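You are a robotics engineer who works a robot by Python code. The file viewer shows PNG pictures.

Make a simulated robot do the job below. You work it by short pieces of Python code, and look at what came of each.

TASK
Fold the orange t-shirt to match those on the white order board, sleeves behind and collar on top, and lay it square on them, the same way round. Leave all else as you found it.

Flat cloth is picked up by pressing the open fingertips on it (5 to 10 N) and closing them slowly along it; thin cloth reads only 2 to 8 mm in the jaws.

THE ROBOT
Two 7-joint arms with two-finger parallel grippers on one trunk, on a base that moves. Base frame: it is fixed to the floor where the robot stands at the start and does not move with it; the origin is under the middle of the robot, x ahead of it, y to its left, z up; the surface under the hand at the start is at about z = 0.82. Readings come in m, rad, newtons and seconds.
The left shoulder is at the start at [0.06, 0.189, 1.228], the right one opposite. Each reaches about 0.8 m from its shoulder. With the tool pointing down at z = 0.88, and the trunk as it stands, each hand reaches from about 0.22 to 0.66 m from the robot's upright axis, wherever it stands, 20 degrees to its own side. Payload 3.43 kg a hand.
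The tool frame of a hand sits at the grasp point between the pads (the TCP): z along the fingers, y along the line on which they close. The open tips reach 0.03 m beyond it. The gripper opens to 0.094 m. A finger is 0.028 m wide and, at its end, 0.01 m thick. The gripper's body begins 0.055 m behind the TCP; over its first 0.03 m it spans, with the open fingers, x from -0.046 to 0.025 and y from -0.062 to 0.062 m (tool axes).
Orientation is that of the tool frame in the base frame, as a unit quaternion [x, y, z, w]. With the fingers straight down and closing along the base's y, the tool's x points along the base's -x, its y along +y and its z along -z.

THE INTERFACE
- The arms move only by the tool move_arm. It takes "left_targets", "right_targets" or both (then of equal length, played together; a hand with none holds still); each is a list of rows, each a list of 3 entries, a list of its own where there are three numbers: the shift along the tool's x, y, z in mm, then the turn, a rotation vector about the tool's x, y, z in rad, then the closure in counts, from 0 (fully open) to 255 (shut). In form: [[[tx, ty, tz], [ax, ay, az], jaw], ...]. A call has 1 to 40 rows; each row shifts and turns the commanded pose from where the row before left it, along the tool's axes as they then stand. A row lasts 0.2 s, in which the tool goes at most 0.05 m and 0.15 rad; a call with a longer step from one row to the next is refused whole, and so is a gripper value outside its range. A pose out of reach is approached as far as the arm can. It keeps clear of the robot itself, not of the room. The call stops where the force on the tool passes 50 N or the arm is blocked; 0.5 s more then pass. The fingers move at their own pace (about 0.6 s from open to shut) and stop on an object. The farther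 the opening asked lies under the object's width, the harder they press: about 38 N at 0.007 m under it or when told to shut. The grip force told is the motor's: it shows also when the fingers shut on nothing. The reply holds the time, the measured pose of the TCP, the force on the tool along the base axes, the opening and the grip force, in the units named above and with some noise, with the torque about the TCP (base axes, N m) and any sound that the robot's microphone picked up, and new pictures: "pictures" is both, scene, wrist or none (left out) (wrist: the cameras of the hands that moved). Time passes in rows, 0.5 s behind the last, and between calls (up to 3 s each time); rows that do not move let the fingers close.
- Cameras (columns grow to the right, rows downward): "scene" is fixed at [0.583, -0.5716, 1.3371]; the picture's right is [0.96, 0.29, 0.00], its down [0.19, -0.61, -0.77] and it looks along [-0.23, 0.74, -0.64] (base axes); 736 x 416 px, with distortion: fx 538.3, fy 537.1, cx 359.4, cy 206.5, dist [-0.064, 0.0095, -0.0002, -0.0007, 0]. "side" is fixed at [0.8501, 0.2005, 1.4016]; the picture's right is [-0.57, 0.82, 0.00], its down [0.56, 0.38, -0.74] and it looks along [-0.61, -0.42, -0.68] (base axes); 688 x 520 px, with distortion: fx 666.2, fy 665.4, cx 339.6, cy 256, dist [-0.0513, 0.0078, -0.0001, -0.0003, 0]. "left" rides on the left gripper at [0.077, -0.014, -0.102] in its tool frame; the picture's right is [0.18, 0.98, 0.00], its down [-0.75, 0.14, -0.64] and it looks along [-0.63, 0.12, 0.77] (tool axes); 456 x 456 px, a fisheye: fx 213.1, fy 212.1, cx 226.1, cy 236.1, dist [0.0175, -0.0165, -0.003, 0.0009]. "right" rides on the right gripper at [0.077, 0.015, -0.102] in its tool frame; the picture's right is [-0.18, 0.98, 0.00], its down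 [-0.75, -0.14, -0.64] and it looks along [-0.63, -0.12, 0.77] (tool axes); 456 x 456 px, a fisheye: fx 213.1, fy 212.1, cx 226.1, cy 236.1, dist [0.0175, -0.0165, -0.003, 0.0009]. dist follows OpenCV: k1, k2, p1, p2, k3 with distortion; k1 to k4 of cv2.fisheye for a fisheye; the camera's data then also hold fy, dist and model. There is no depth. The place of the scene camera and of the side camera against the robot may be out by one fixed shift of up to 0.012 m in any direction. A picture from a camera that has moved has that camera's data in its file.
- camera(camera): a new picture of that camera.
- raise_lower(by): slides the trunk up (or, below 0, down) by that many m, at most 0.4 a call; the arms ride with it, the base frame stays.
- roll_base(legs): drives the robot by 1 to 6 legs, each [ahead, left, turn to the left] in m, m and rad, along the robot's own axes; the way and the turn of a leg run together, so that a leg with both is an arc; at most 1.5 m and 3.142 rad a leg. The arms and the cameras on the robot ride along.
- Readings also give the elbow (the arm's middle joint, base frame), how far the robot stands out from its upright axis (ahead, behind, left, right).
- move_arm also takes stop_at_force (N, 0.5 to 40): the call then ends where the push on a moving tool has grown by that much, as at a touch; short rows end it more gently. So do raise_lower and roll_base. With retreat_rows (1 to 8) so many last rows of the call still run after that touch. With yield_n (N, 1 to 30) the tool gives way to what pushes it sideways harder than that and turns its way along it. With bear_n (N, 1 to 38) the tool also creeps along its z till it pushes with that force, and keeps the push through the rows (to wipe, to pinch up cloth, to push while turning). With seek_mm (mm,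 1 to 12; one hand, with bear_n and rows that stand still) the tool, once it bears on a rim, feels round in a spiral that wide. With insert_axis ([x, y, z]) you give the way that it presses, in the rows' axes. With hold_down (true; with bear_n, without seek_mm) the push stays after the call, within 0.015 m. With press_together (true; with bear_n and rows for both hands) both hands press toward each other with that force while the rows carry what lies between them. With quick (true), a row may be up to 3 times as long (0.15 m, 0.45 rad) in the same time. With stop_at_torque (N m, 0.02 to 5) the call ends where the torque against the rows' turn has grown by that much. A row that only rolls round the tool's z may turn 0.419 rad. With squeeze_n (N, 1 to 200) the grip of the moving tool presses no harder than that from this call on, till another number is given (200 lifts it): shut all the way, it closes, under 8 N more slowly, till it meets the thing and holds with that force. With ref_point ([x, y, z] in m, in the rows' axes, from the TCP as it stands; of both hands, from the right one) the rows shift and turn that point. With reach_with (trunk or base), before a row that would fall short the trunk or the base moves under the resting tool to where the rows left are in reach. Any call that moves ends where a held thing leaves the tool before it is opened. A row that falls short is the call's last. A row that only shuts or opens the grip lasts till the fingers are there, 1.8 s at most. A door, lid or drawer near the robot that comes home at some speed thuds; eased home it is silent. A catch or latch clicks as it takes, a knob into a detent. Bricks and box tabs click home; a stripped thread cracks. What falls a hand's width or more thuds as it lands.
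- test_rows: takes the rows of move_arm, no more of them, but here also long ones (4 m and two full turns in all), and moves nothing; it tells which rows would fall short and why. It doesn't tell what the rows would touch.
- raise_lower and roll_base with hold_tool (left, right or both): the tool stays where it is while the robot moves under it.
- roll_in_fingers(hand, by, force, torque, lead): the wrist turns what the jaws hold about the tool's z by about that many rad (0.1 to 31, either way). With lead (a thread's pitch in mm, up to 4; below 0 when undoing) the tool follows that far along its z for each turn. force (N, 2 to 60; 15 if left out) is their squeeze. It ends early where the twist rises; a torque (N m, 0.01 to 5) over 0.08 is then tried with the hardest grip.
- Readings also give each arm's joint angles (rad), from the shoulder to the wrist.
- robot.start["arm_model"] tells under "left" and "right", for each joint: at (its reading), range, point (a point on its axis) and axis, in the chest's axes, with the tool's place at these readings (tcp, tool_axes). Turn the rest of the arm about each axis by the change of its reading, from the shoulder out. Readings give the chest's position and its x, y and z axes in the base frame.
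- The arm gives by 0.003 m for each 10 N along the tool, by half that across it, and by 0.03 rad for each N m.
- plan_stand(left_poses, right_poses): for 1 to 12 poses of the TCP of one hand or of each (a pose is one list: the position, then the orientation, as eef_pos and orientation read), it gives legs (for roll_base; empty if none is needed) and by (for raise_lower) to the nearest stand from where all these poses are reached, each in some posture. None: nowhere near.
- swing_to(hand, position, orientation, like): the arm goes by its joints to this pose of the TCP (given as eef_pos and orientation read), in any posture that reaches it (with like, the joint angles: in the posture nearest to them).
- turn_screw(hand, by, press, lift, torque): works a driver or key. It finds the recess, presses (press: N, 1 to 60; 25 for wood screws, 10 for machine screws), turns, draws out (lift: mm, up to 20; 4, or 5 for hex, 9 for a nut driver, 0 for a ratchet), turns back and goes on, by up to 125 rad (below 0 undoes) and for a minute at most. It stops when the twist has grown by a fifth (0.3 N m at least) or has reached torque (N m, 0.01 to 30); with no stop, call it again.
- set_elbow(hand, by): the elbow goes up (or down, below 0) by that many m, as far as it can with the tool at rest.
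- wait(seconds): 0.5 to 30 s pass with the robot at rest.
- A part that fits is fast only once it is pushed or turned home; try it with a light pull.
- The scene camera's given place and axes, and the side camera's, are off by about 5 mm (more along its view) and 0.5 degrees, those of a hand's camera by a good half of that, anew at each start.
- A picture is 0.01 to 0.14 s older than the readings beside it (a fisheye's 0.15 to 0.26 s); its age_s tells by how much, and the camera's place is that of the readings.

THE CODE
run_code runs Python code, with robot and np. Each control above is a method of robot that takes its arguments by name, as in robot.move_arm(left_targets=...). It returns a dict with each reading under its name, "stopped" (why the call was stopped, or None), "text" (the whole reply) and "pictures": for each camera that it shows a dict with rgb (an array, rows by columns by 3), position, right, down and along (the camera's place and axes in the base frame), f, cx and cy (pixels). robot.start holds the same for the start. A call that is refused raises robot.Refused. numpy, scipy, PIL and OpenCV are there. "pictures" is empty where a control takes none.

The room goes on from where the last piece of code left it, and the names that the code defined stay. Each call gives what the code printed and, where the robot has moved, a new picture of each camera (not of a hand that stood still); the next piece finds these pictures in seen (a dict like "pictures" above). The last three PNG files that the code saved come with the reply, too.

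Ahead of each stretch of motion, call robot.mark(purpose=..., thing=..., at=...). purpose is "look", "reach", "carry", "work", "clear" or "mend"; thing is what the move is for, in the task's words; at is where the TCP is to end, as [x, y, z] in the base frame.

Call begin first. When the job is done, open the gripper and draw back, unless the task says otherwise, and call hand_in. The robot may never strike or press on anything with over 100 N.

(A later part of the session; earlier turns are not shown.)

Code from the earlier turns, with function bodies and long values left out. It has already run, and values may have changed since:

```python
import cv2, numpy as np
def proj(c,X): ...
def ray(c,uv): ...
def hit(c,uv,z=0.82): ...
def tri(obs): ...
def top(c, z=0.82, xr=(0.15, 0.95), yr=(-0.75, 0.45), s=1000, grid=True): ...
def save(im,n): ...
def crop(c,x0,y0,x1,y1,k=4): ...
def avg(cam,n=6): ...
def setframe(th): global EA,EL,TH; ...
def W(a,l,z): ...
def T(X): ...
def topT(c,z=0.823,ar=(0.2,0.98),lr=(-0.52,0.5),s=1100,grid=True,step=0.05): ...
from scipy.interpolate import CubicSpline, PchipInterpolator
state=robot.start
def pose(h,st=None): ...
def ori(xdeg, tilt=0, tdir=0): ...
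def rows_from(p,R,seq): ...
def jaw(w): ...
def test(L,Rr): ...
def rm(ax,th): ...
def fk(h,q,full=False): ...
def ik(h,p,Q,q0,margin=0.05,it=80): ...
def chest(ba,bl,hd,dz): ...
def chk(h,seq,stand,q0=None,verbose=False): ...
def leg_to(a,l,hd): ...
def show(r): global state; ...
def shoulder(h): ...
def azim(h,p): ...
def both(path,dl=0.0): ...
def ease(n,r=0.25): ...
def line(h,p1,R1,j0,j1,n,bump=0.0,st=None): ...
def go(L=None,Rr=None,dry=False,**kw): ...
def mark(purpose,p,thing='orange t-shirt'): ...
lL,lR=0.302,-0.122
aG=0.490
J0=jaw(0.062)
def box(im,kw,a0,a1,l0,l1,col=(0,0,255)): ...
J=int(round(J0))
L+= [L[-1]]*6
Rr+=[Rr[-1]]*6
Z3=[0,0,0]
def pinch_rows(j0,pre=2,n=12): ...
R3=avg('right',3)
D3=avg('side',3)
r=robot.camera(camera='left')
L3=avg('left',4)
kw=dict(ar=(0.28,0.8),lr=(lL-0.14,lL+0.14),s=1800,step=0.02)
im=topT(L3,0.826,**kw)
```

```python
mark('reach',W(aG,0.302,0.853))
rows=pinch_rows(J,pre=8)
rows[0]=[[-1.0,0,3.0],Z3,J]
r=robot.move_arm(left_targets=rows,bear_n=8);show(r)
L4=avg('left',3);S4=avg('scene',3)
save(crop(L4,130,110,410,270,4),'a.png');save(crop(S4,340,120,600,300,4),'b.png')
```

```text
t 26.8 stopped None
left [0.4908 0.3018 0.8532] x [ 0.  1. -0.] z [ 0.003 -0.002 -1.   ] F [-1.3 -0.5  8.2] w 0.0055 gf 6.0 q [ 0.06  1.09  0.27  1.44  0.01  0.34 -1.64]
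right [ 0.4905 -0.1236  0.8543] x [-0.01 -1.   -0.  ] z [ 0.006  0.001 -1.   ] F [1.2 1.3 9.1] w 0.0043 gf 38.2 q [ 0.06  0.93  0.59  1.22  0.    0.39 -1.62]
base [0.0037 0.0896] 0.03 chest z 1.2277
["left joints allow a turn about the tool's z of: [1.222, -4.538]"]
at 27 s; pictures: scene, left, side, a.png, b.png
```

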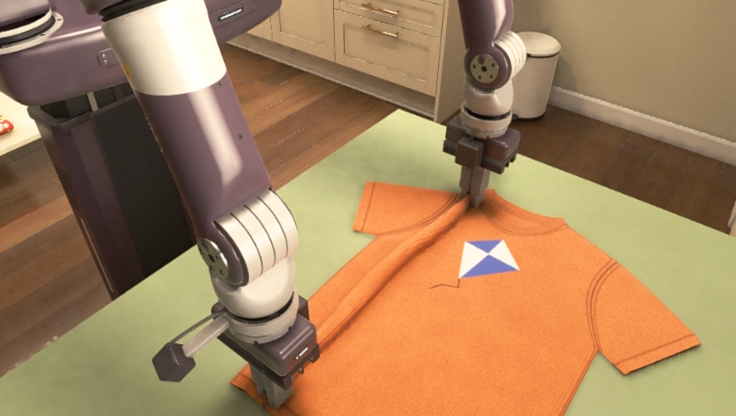

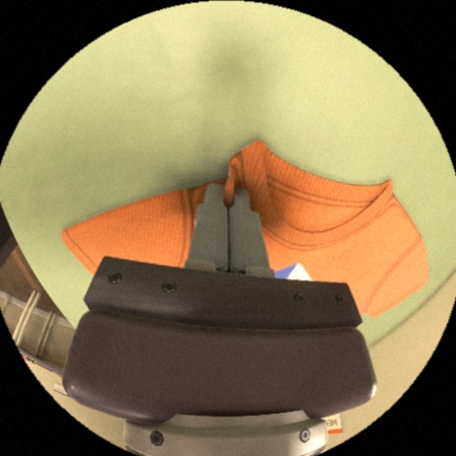

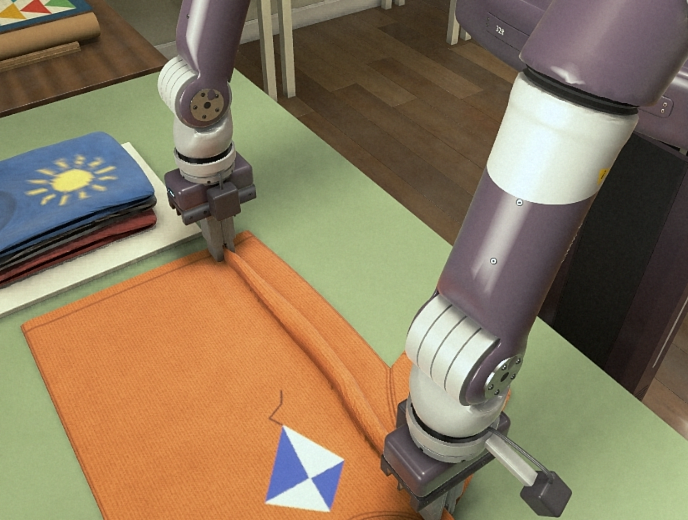

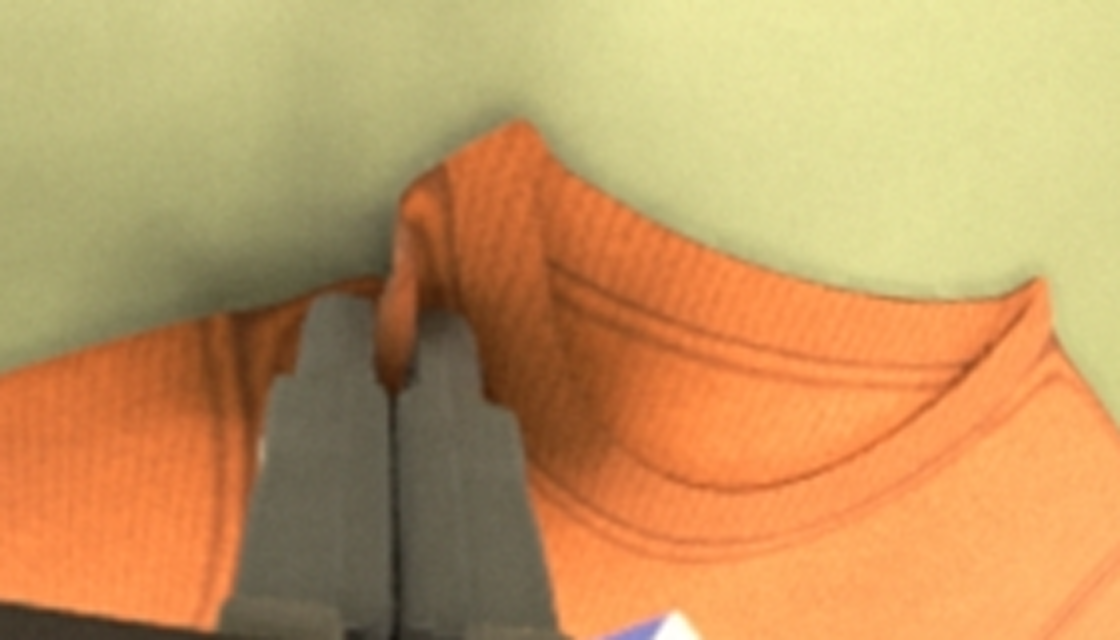

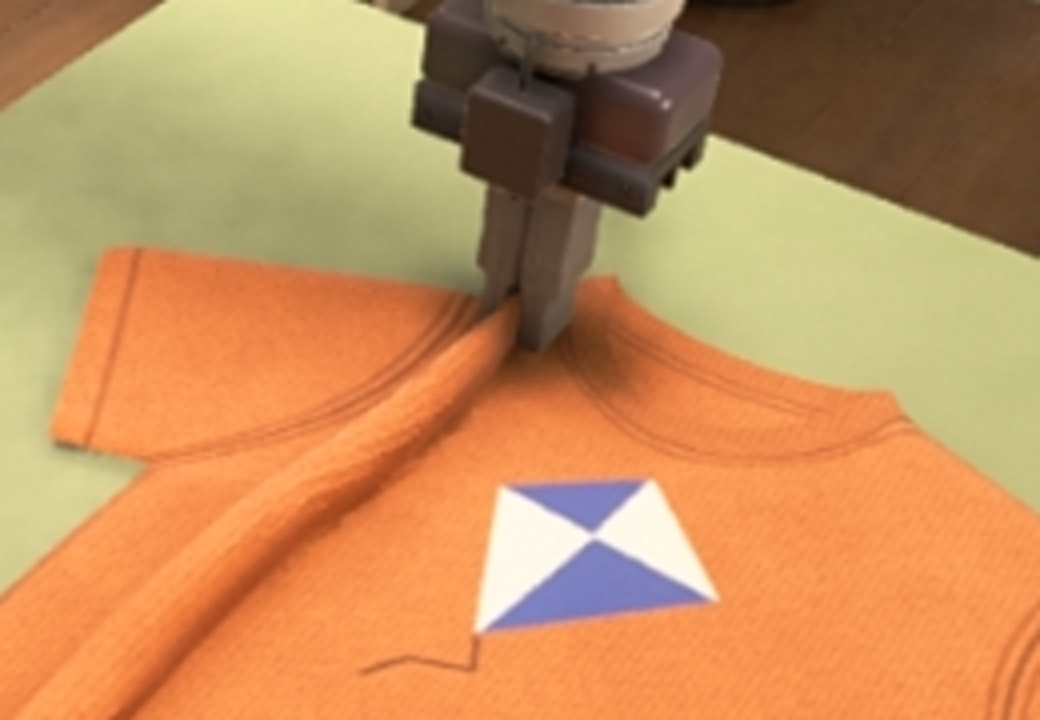

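```python
def spline_path(pts,n,r=0.25):
    pts=np.array(pts,float); d=np.r_[0,np.cumsum(np.hypot(*np.diff(pts[:,:2],axis=0).T)+1e-4)]; d/=d[-1]
    return PchipInterpolator(d,pts)(ease(n,r))
def both2(P,j=255):
    # P rows: a,z,tilt,l_left,l_right[,jaw]
    L=[];Rr=[]
    for row in P:
        a,z,t,l1,l2=row[:5]; jj=row[5] if len(row)>5 else j
        p=W(a,l1,z);L.append((p,ori(90,t,azim('left',p)),jj))
        p=W(a,l2,z);Rr.append((p,ori(270,t,azim('right',p)),jj))
    return L,Rr
P=spline_path([(0.4905,0.854,0,0.302,-0.1236),(0.4905,0.89,0,0.305,-0.123),(0.475,0.99,6,0.310,-0.120)],10)
L,Rr=both2(P)
L=[(*pose('left'),255)]+L;Rr=[(*pose('right'),255)]+Rr
mark('work',L[-1][0])
r=go(L,Rr)
R5=avg('right',3);S5=avg('scene',3)
save(crop(R5,60,40,380,280,3),'a.png')
```

```text
left_targets 11 max step 17.2 0.025
right_targets 11 max step 17.2 0.025
t 29.5 stopped None
left [0.475  0.31   0.9872] x [-0.    1.    0.01] z [ 0.098  0.008 -0.995] F [-0.7  0.3  0.4] w 0.005 gf 3.8 q [ 0.08  0.65  0.28  1.77  0.    0.34 -1.65]
right [ 0.4752 -0.1196  0.9867] x [ 0. -1.  0.] z [ 0.092 -0.003 -0.996] F [ 0.7  0.3 -0.5] w 0.0043 gf 38.3 q [ 0.05  0.48  0.61  1.54  0.    0.41 -1.62]
base [0.0037 0.0896] 0.03 chest z 1.2278
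["left joints allow a turn about the tool's z of: [1.222, -4.538]", "right joints allow a turn about the tool's z of: [4.538, -1.396]"]
at 30 s; pictures: scene, right, left, side, a.png
```

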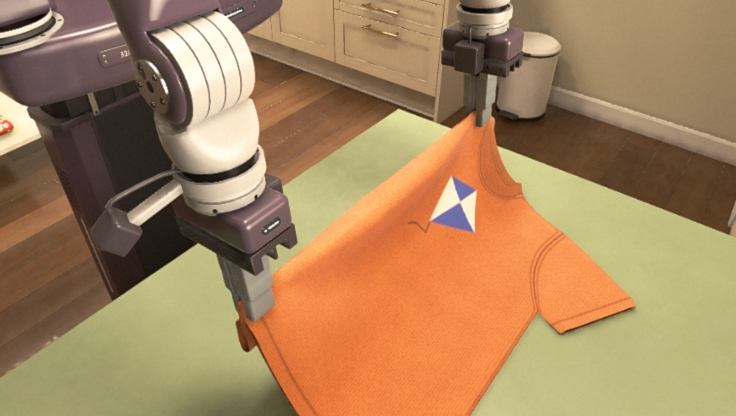

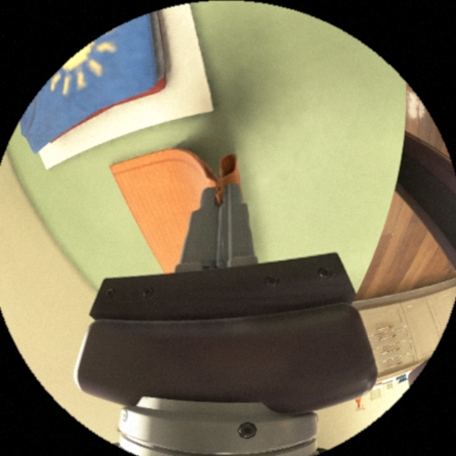

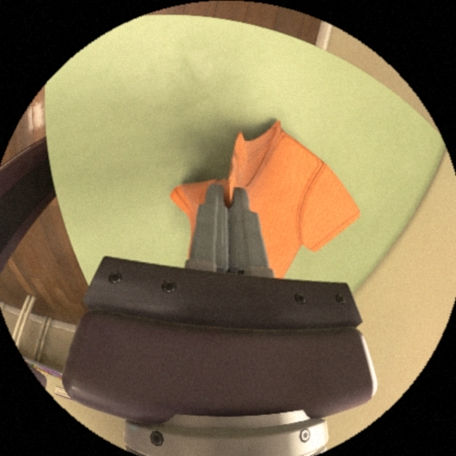

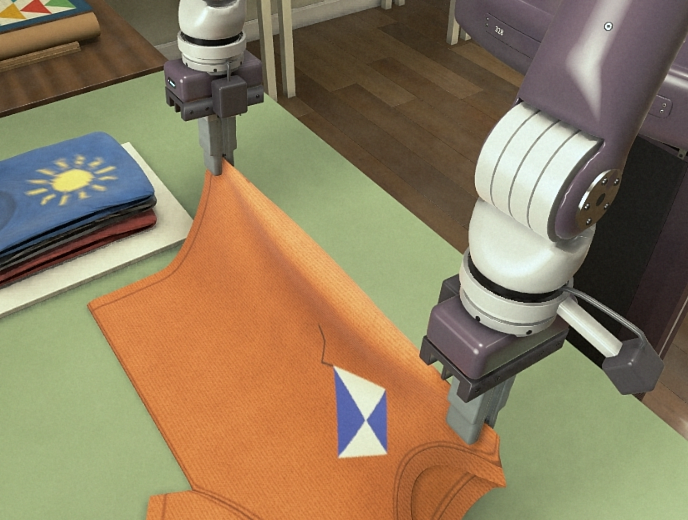

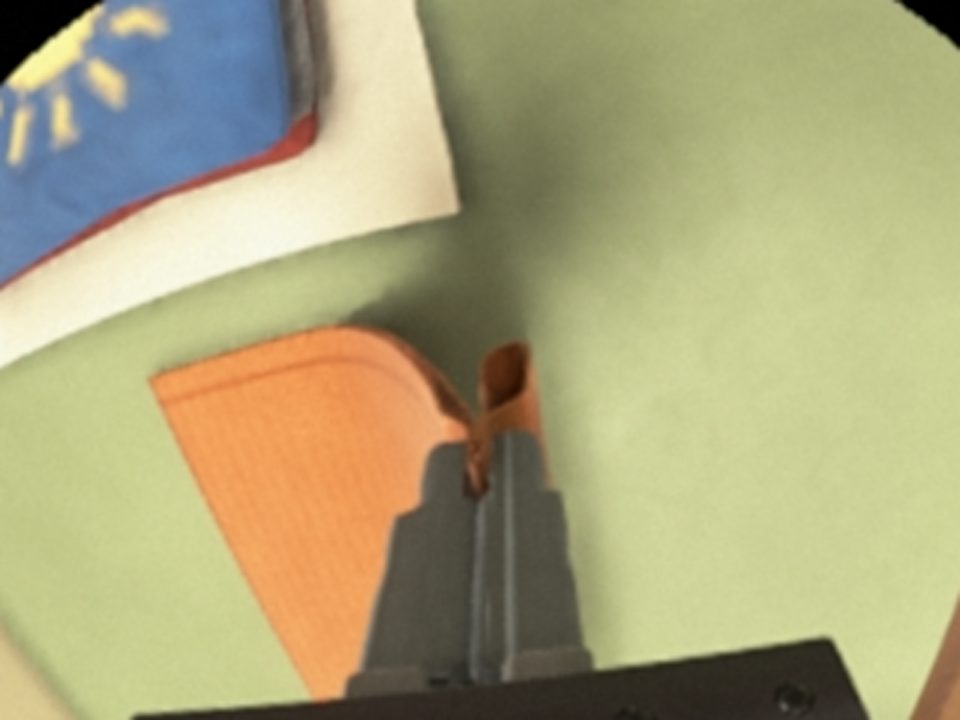

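```python
print(state['text'])
L5=avg('left',3)
save(np.hstack([crop(L4,190,130,290,230,5),crop(L5,190,130,290,230,5)]),'a.png')
```

```text
time: 29.5
left_eef_pos: [0.5546, 0.1192, 0.9872]
left_orientation: [0.823, 0.566, 0.031, 0.038]
left_wrist_force: [-0.6, 0.5, 0.4]
left_torque: [-0.14, -0.02, -0.03]
left_grip_width: 0.005
left_grip_force: 3.8
left_joint angles: [0.079, 0.646, 0.283, 1.77, 0.002, 0.344, -1.653]
left_elbow: [0.3921, 0.1672, 1.4219]
right_eef_pos: [0.4008, -0.282, 0.9867]
right_orientation: [-0.567, 0.823, -0.039, 0.025]
right_wrist_force: [0.7, 0.0, -0.5]
right_torque: [0.07, 0.1, -0.01]
right_grip_width: 0.0043
right_grip_force: 38.3
right_joint angles: [0.049, 0.476, 0.614, 1.545, 0.003, 0.412, -1.623]
right_elbow: [0.2331, -0.2091, 1.412]
left joints allow a turn about the tool's z of: [1.222, -4.538]
right joints allow a turn about the tool's z of: [4.538, -1.396]
trunk travel left (down, up): [-0.8, 0.19]
robot x, y, heading: [0.0356, 0.0823, -0.366]
stands out: [0.51, 0.26, 0.33, 0.31]
chest position: [0.0369, 0.0804, 1.2278]
chest axes: [[0.9341, -0.3571, -0.002], [0.3571, 0.9341, -0.0001], [0.0019, -0.0006, 1.0]]
at 30 s; pictures: a.png
```

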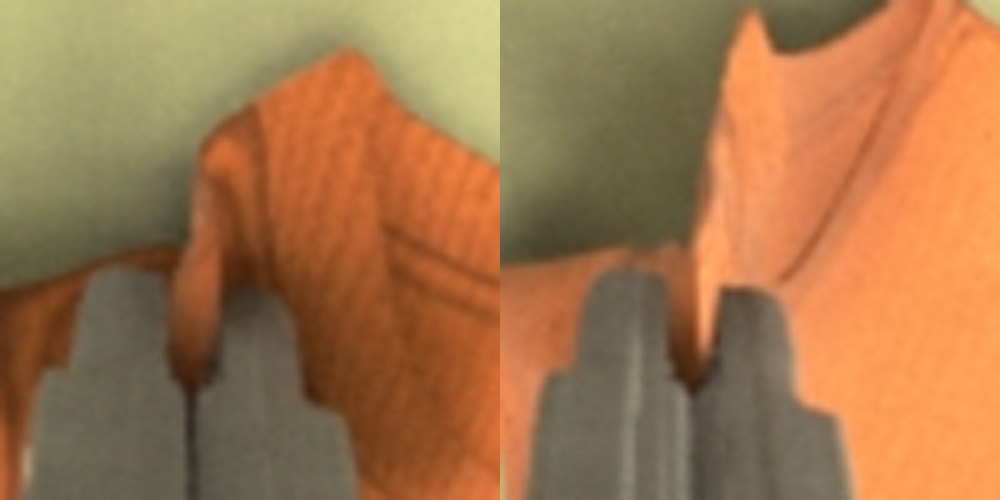

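```python
r=robot.move_arm(left_targets=[[Z3,Z3,255]]*2,squeeze_n=30);show(r)
```

```text
t 30.3 stopped None
left [0.4746 0.3102 0.9872] x [-0.    1.    0.01] z [ 0.097  0.006 -0.995] F [-0.7  0.5  0.7] w 0.0038 gf 36.9 q [ 0.08  0.65  0.28  1.77  0.    0.35 -1.66]
right [ 0.4754 -0.1197  0.9865] x [ 0. -1.  0.] z [ 0.092 -0.003 -0.996] F [ 0.5  0.3 -0.3] w 0.0043 gf 37.6 q [ 0.05  0.48  0.61  1.54  0.    0.41 -1.62]
base [0.0037 0.0896] 0.03 chest z 1.2278
["left joints allow a turn about the tool's z of: [1.222, -4.538]"]
at 30 s; pictures: scene, side
```

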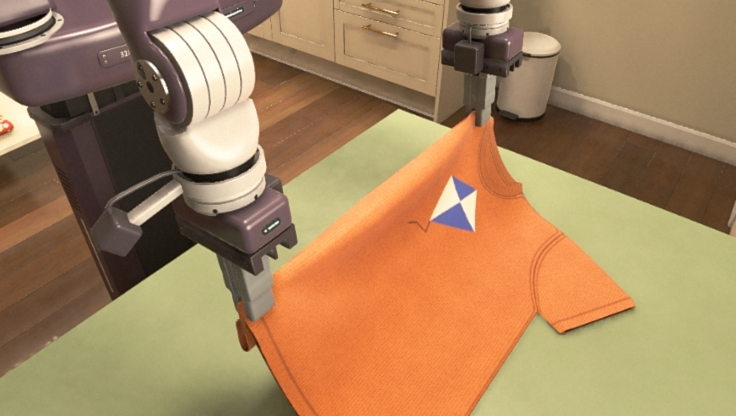

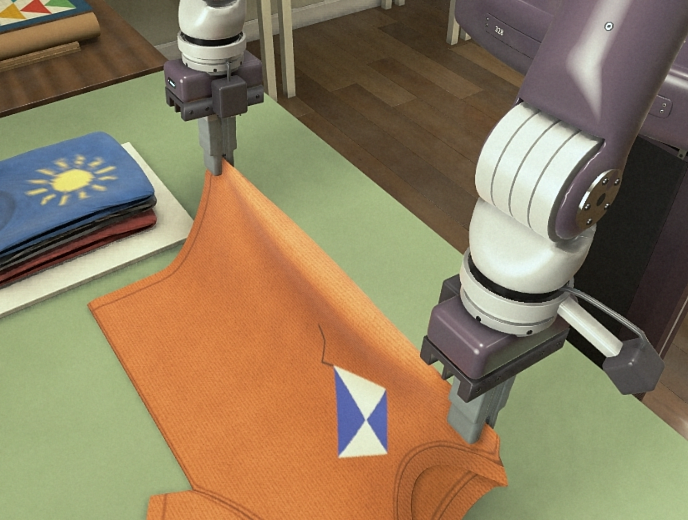

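```python
P=spline_path([(0.475,0.987,5.5,0.310,-0.1197),(0.43,1.11,12,0.314,-0.118),(0.36,1.218,20,0.316,-0.117)],12)
L,Rr=both2(P)
go(L,Rr,dry=True)
mark('work',L[-1][0])
r=go(L,Rr)
```

```text
left_targets 12 max step 27.2 0.03
right_targets 12 max step 27.2 0.03
every row is in reach
left_targets 12 max step 27.2 0.03
right_targets 12 max step 27.2 0.03
t 33.3 stopped None
left [0.3596 0.3154 1.2177] x [-0.01  1.    0.04] z [ 0.342  0.042 -0.939] F [0.1 0.1 0.7] w 0.0038 gf 36.9 q [ 0.13 -0.26  0.23  2.24  0.    0.58 -1.7 ]
right [ 0.3576 -0.1169  1.2174] x [-0.   -1.    0.02] z [ 0.345 -0.022 -0.938] F [ 0.6  1.  -0.5] w 0.0043 gf 38.2 q [ 0.06 -0.24  0.18  2.28 -0.    0.57 -1.62]
base [0.0037 0.0896] 0.03 chest z 1.2309
["left joints allow a turn about the tool's z of: [1.222, -4.712]", "right joints allow a turn about the tool's z of: [4.538, -1.396]"]
at 34 s; pictures: scene, right, left, side
```

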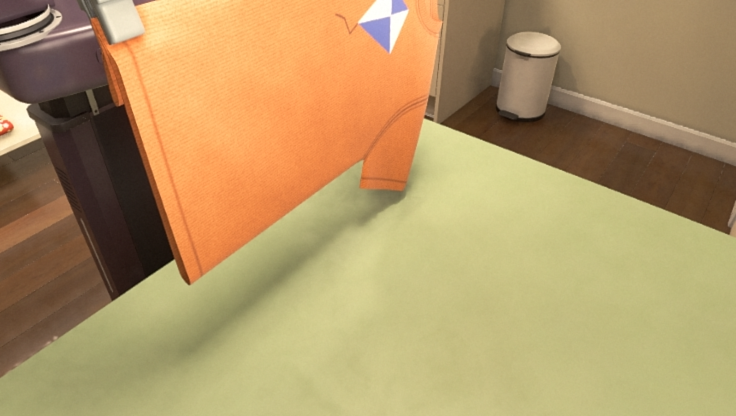

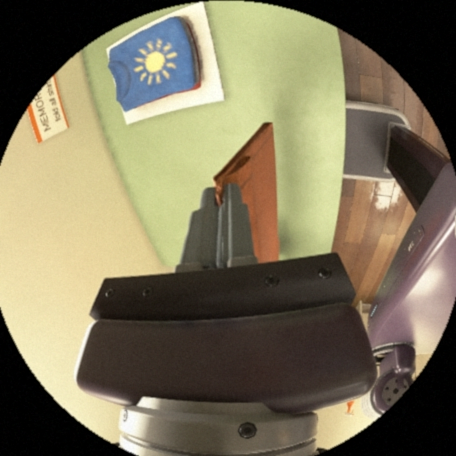

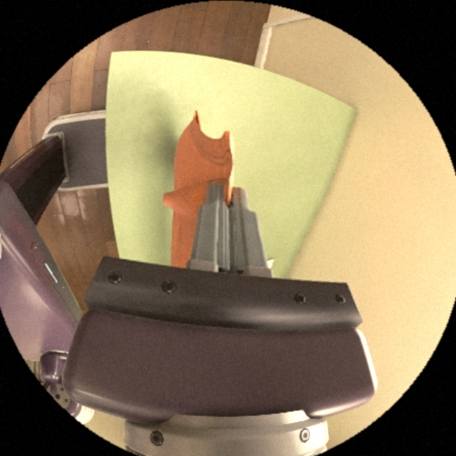

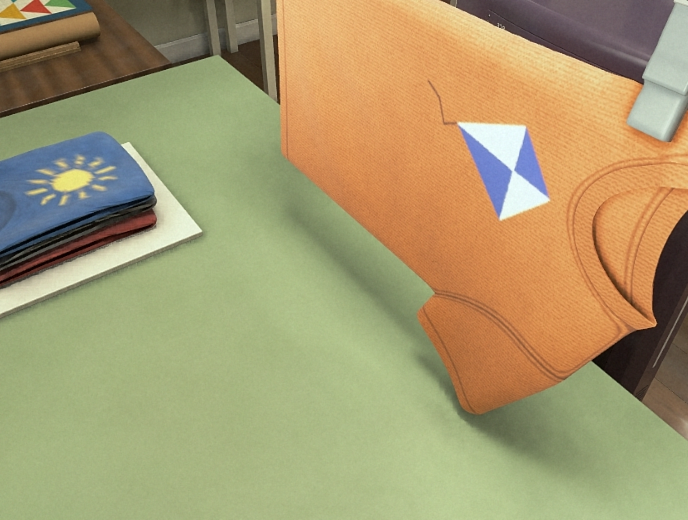

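```python
R6=avg('right',6);L6=avg('left',4);S6=avg('scene',3);D6=avg('side',3)
def fixS(c):
    c=dict(c); c['position']=c['position']+0.015*EL; return c
for k,o in {'sleeve_tip':[(fixS(S6),(405,190)),(D6,(474,414))],'sleeve_low':[(fixS(S6),(360,188)),(D6,(418,313))],'armpit':[(fixS(S6),(364,160)),(D6,(436,293))],'hem':[(fixS(S6),(189,285)),(D6,(285,158)),(R6,(271.5,122))]}.items():
    X,e=tri(o);print(k,T(X).round(4),np.round(e,4))
kw=dict(ar=(0.44,0.88),lr=(-0.5,-0.12),s=2000,step=0.02)
save(np.hstack([topT(R6,0.879,**kw),topT(R6,0.83,**kw)]),'a.png')
save(np.hstack([crop(L6,140,90,290,270,4),crop(R6,170,100,320,280,4)]),'b.png')
```

```text
sleeve_tip [0.3968 0.2513 0.831 ] [0.0037 0.0037]
sleeve_low [0.3904 0.1503 0.89  ] [0.0005 0.0005]
armpit [0.3844 0.1651 0.9272] [0.0019 0.0019]
hem [ 0.3808 -0.1259  0.9247] [0.0023 0.0022 0.0028]
at 35 s; pictures: a.png, b.png
```

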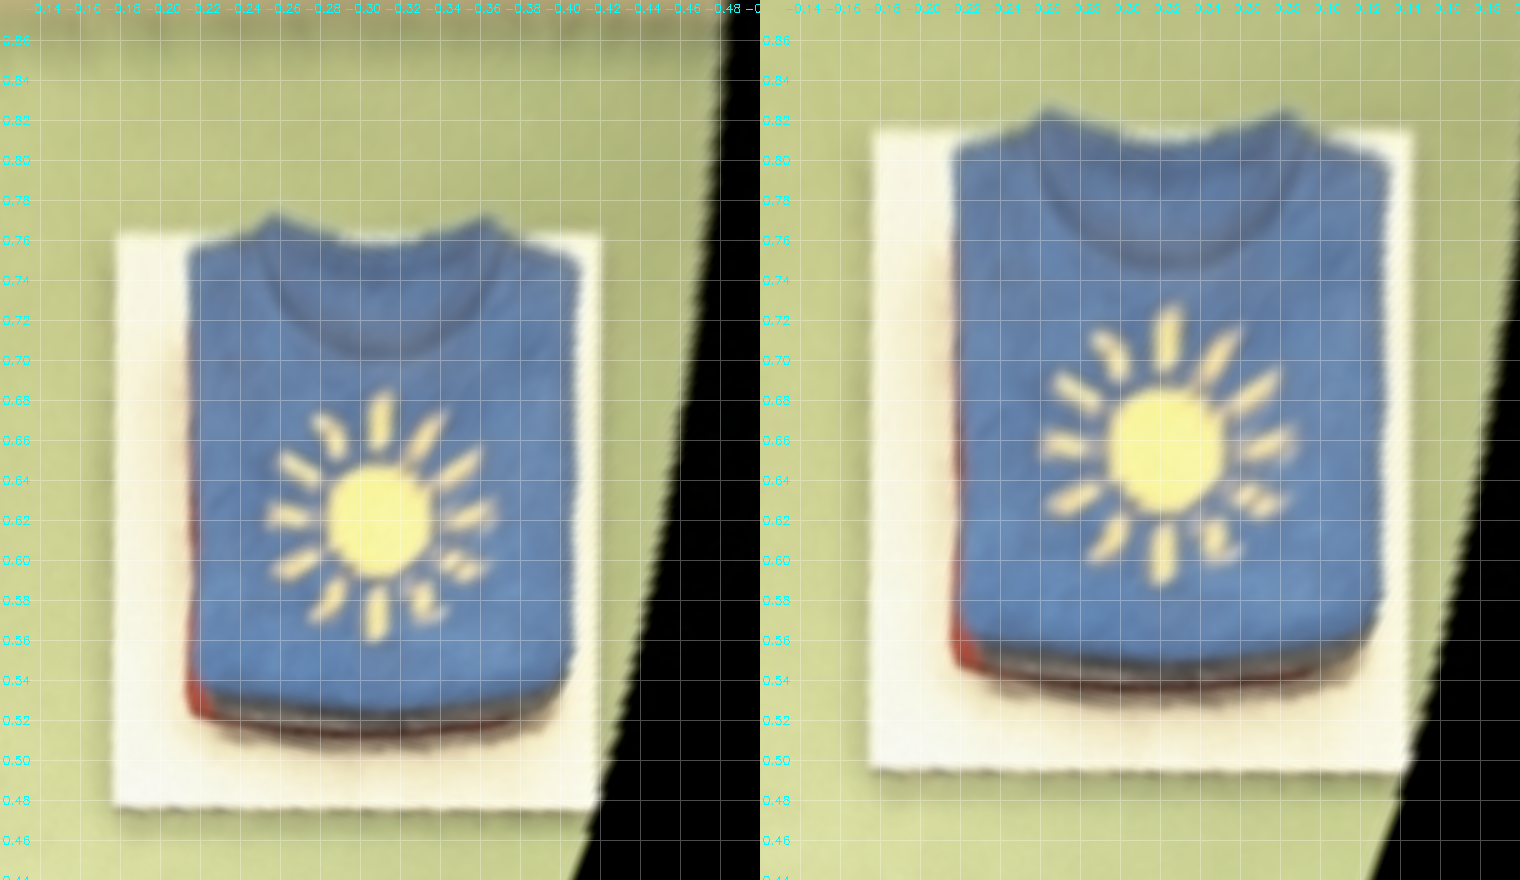

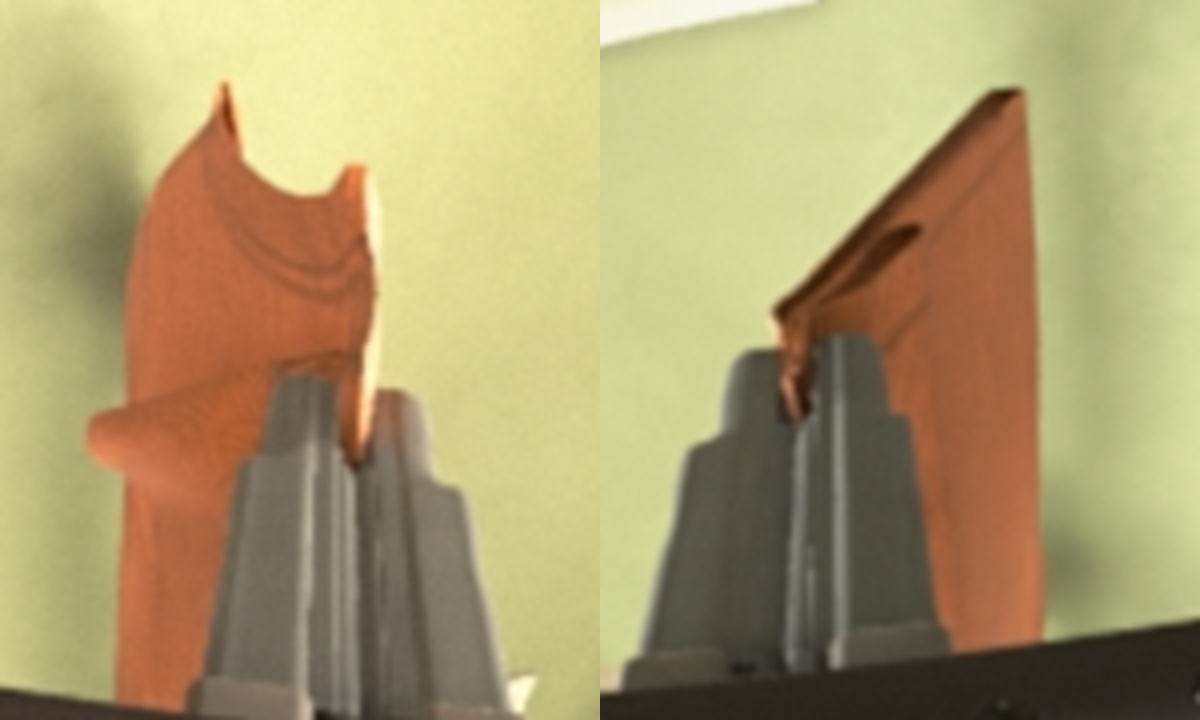

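```python
P=spline_path([(0.359,1.2175,20,0.3155,-0.117),(0.385,1.205,20,0.316,-0.117),(0.49,1.112,20,0.316,-0.117),(0.59,1.03,20,0.316,-0.117)],17)
L,Rr=both2(P)
go(L,Rr,dry=True)
mark('work',L[-1][0])
r=go(L,Rr)
R7=avg('right',4);L7=avg('left',4);S7=avg('scene',3);D7=avg('side',3)
save(np.hstack([crop(L7,90,60,290,280,3),crop(R7,160,60,360,280,3)]),'a.png')
kw=dict(ar=(0.3,0.7),lr=(-0.2,0.42),s=1500,step=0.02)
save(np.vstack([topT(R7,0.826,**kw),topT(L7,0.826,**kw)]),'b.png')
```

```text
left_targets 17 max step 22.3 0.003
right_targets 17 max step 22.3 0.006
every row is in reach
left_targets 17 max step 22.3 0.003
right_targets 17 max step 22.3 0.006
t 38.6 stopped None
left [0.5905 0.3173 1.0303] x [-0.01  1.    0.03] z [ 0.342  0.025 -0.939] F [-0.1 -0.   0.6] w 0.0038 gf 36.8 q [ 0.08  0.74  0.21  1.5   0.    0.33 -1.65]
right [ 0.5911 -0.1167  1.0296] x [-0.   -1.    0.01] z [ 0.344 -0.007 -0.939] F [ 0.7  1.3 -0.2] w 0.0043 gf 38.0 q [ 0.03  0.72  0.25  1.48  0.01  0.34 -1.61]
base [0.0037 0.0896] 0.03 chest z 1.2312
["left joints allow a turn about the tool's z of: [1.396, -4.538]", "right joints allow a turn about the tool's z of: [4.538, -1.396]"]
at 39 s; pictures: scene, right, left, side, a.png, b.png
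```

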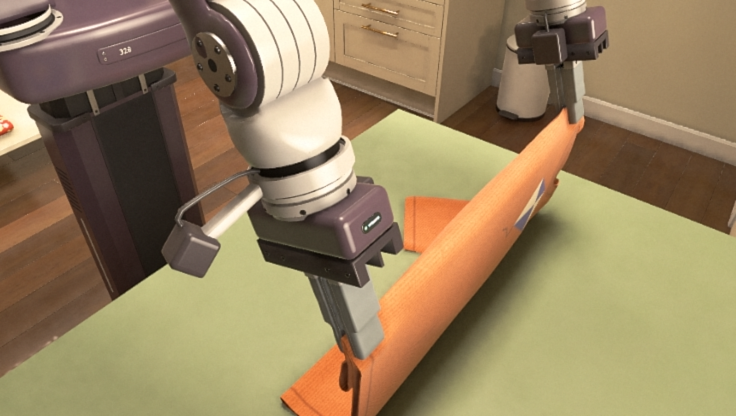

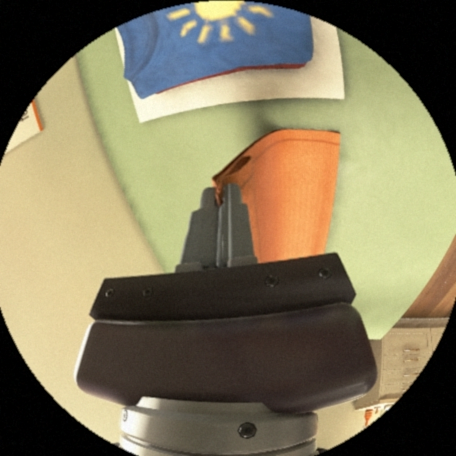

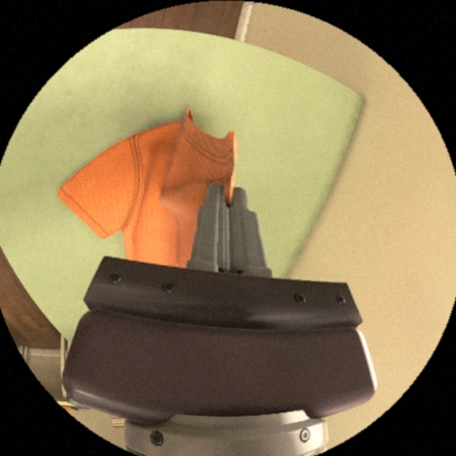

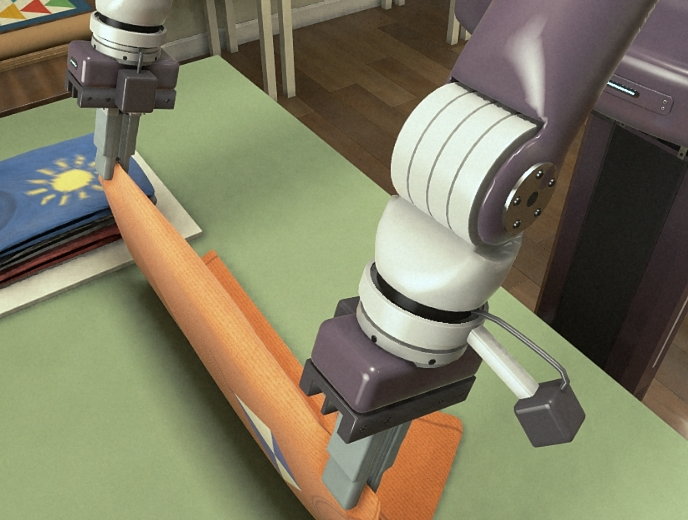

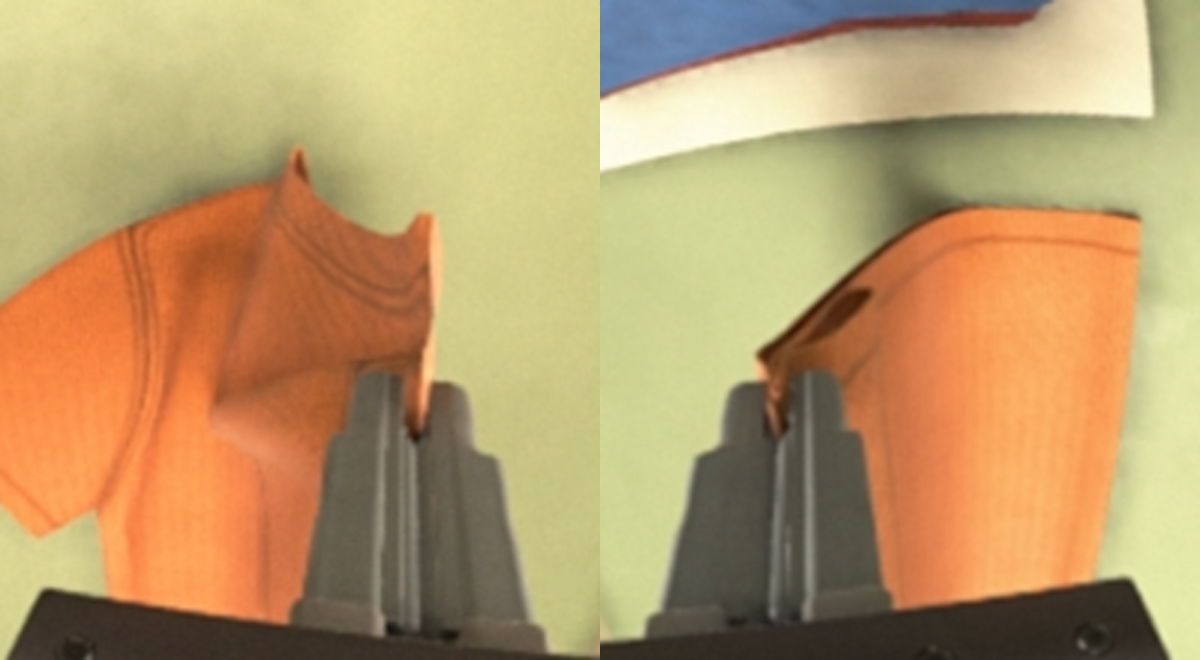

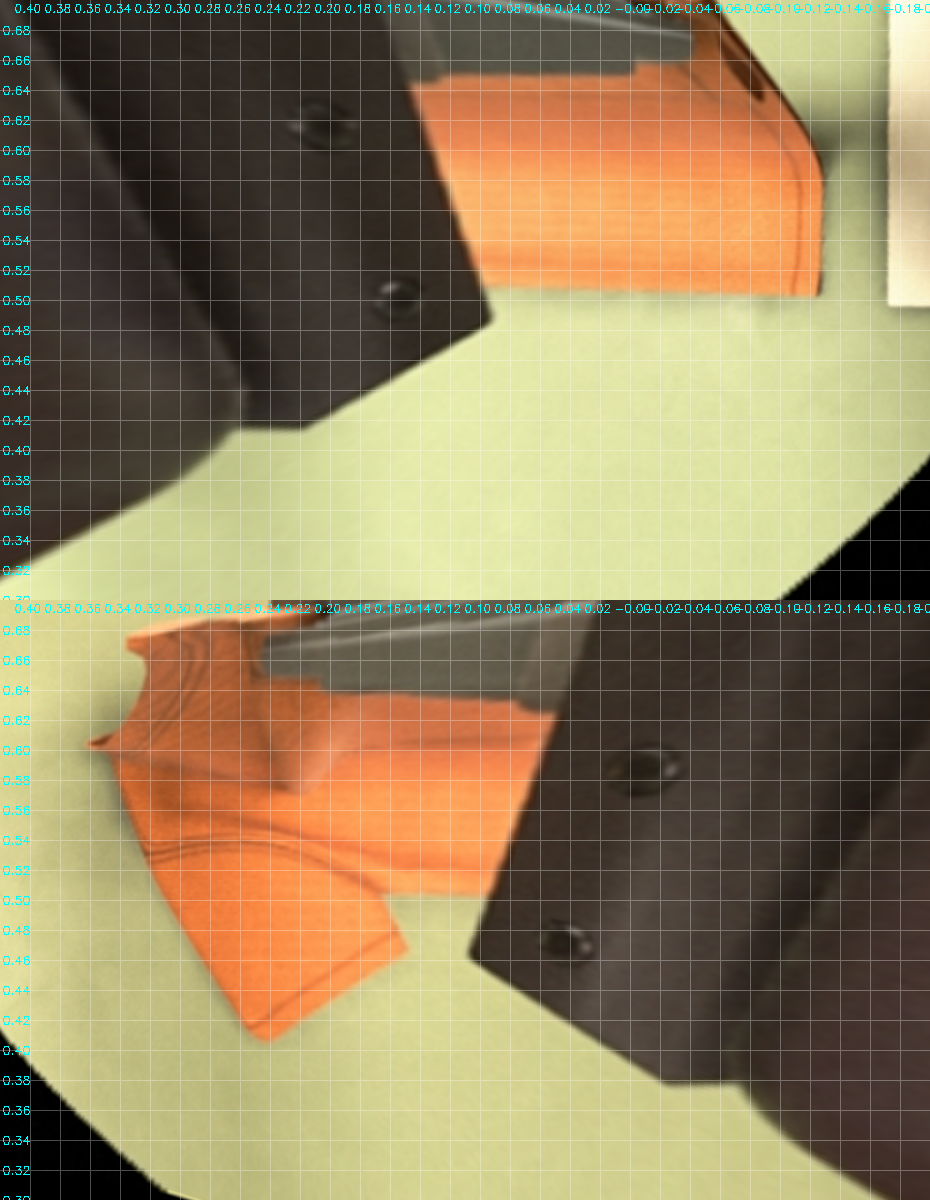

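```python
P=spline_path([(0.591,1.030,20,0.3173,-0.117),(0.567,1.016,21,0.318,-0.118),(0.495,0.945,27,0.318,-0.118),(0.425,0.878,33,0.318,-0.118),(0.402,0.864,35,0.318,-0.118)],20)
L,Rr=both2(P)
go(L,Rr,dry=True)
mark('work',L[-1][0])
r=go(L,Rr)
R8=avg('right',4);L8=avg('left',4);S8=fixS(avg('scene',3));D8=avg('side',3)
save(np.hstack([crop(L8,170,60,440,280,3),crop(R8,30,60,300,280,3)]),'a.png')
kw=dict(ar=(0.3,0.7),lr=(-0.2,0.42),s=1500,step=0.02)
save(np.vstack([topT(S8,0.832,**kw),topT(D8,0.832,**kw)]),'b.png')
```

```text
left_targets 20 max step 16.0 0.018
right_targets 20 max step 16.0 0.018
every row is in reach
left_targets 20 max step 16.0 0.018
right_targets 20 max step 16.0 0.018
t 43.6 stopped None
left [0.4015 0.3184 0.8649] x [-0.01  1.    0.07] z [ 0.568  0.064 -0.82 ] F [1.  0.2 0.8] w 0.0038 gf 36.6 q [ 0.12  0.81  0.79  1.85 -0.01 -0.92 -1.7 ]
right [ 0.4015 -0.1177  0.8643] x [-0.01 -1.    0.03] z [ 0.569 -0.028 -0.822] F [ 0.7  1.7 -0.2] w 0.0043 gf 38.3 q [ 0.05  0.76  0.87  1.8  -0.   -0.9  -1.62]
base [0.0037 0.0896] 0.03 chest z 1.2313
["left joints allow a turn about the tool's z of: [1.222, -4.712]", "right joints allow a turn about the tool's z of: [4.538, -1.222]"]
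at 44 s; pictures: scene, right, left, side, a.png, b.png
```

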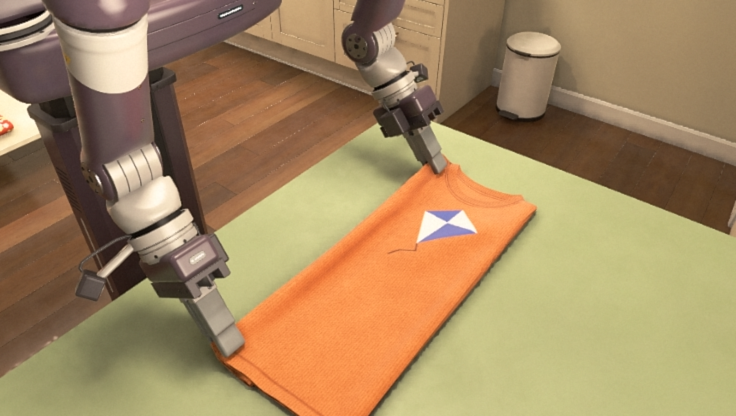

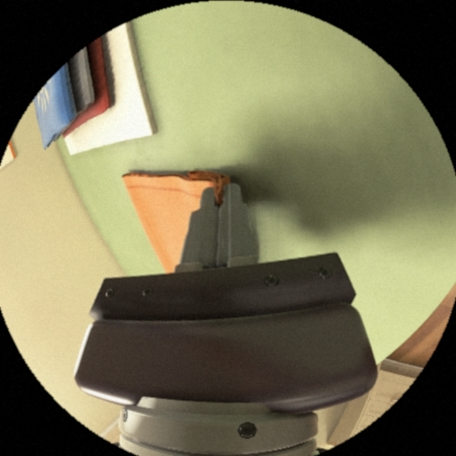

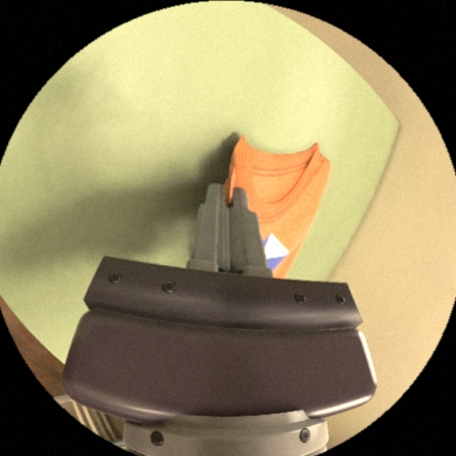

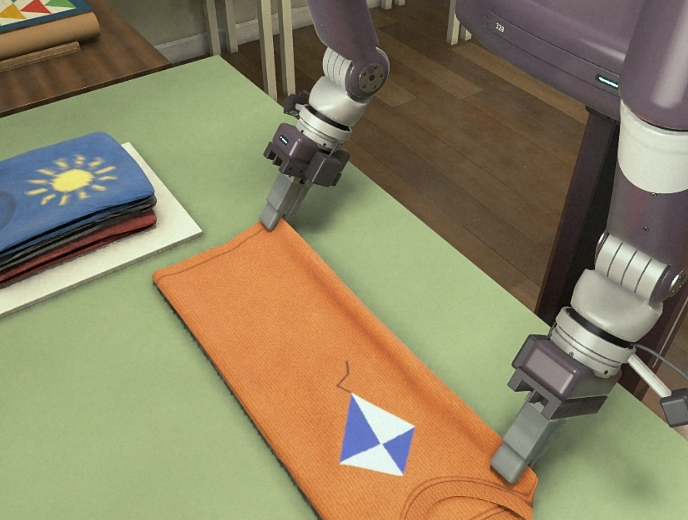

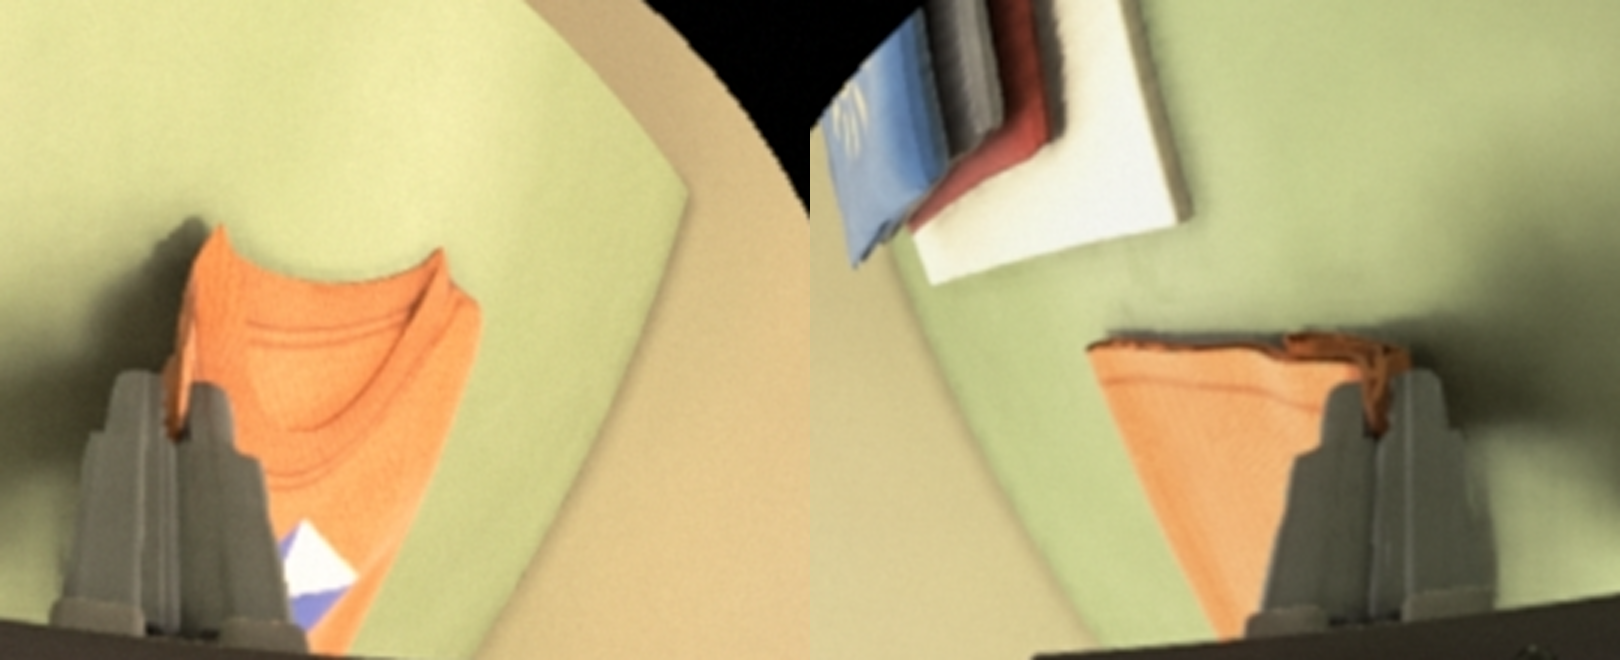

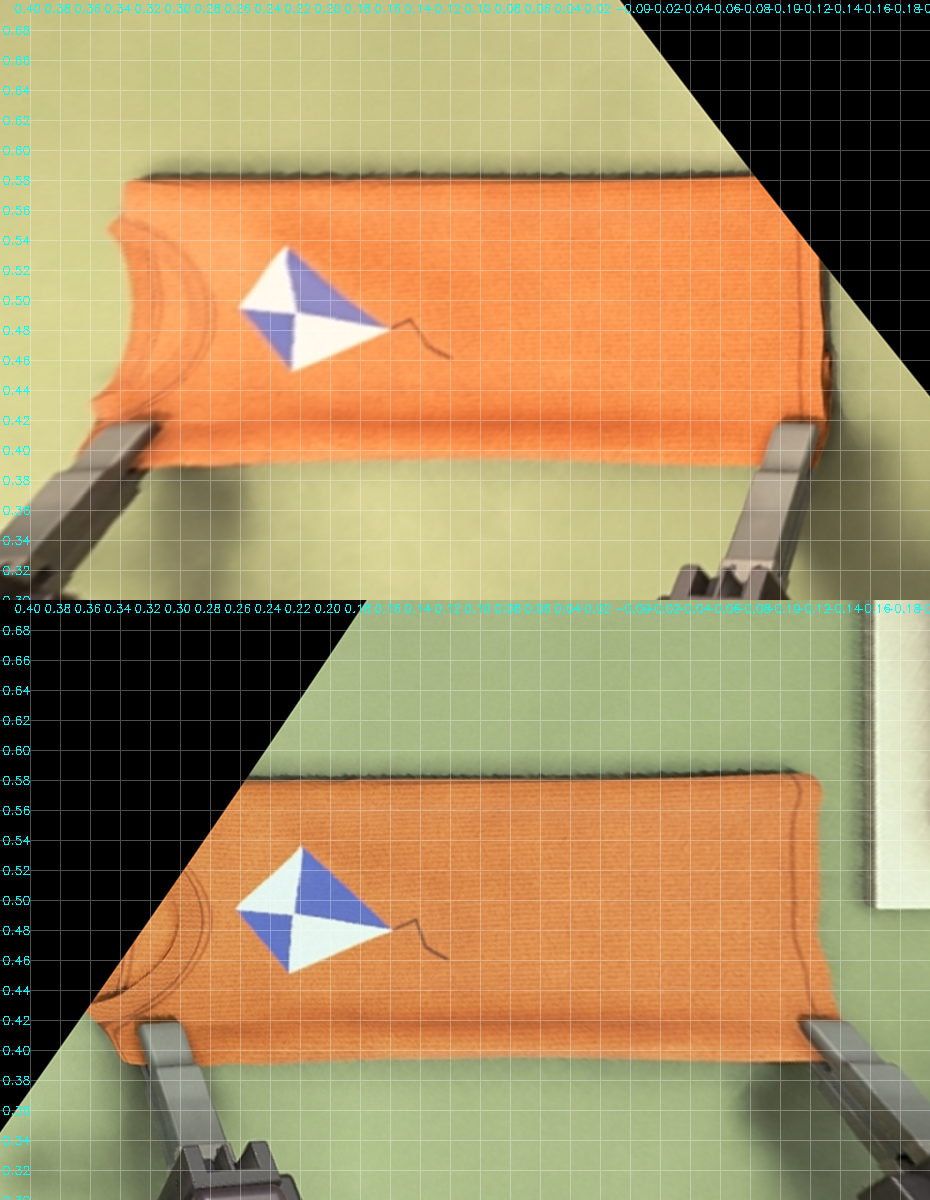

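```python
jo=jaw(0.026)
P=[(0.399,0.8635,35,0.3165,-0.1165,255),(0.397,0.8635,35,0.3155,-0.1155,255),(0.397,0.864,35,0.3155,-0.1155,jaw(0.016)),(0.396,0.865,35,0.3155,-0.1155,jo),(0.394,0.866,35,0.3155,-0.1155,jo)]
Q=spline_path([(0.394,0.866,35,0.3155,-0.1155,jo),(0.365,0.874,35,0.3155,-0.1155,jo),(0.345,0.905,28,0.31,-0.113,jaw(0.04)),(0.35,0.97,12,0.30,-0.11,jaw(0.072))],11,r=0.35)
L,Rr=both2(list(P)+list(Q))
go(L,Rr,dry=True)
mark('clear',L[-1][0])
r=go(L,Rr,squeeze_n=200)
R9=avg('right',4);L9=avg('left',4);S9=fixS(avg('scene',3));D9=avg('side',3)
kw=dict(ar=(0.3,0.7),lr=(-0.2,0.42),s=1500,step=0.02)
save(np.vstack([topT(L9,0.832,**kw),topT(R9,0.832,**kw)]),'a.png')
save(np.vstack([topT(S9,0.832,**kw),topT(D9,0.832,**kw)]),'b.png')
save(crop(S9,180,150,560,416,3),'c.png')
```

```text
left_targets 16 max step 18.7 0.066
right_targets 16 max step 18.5 0.066
every row is in reach
left_targets 16 max step 18.7 0.066
right_targets 16 max step 18.5 0.066
t 48.0 stopped None
left [0.3491 0.2991 0.9697] x [-0.01  1.    0.02] z [ 0.212  0.021 -0.977] F [-0.5  0.9  0.9] w 0.072 gf 0.1 q [ 0.07  0.41  0.53  2.22  0.03 -0.23 -1.67]
right [ 0.3493 -0.1092  0.9703] x [-0.   -1.    0.01] z [ 0.212 -0.011 -0.977] F [ 0.9  0.  -0.4] w 0.0722 gf 0.0 q [ 0.03  0.36  0.6   2.18  0.02 -0.22 -1.62]
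base [0.0037 0.0896] 0.03 chest z 1.2313
["left joints allow a turn about the tool's z of: [1.222, -6.283]", "right joints allow a turn about the tool's z of: [6.283, -1.396]"]
at 48 s; pictures: scene, right, left, side, a.png, b.png, c.png
```

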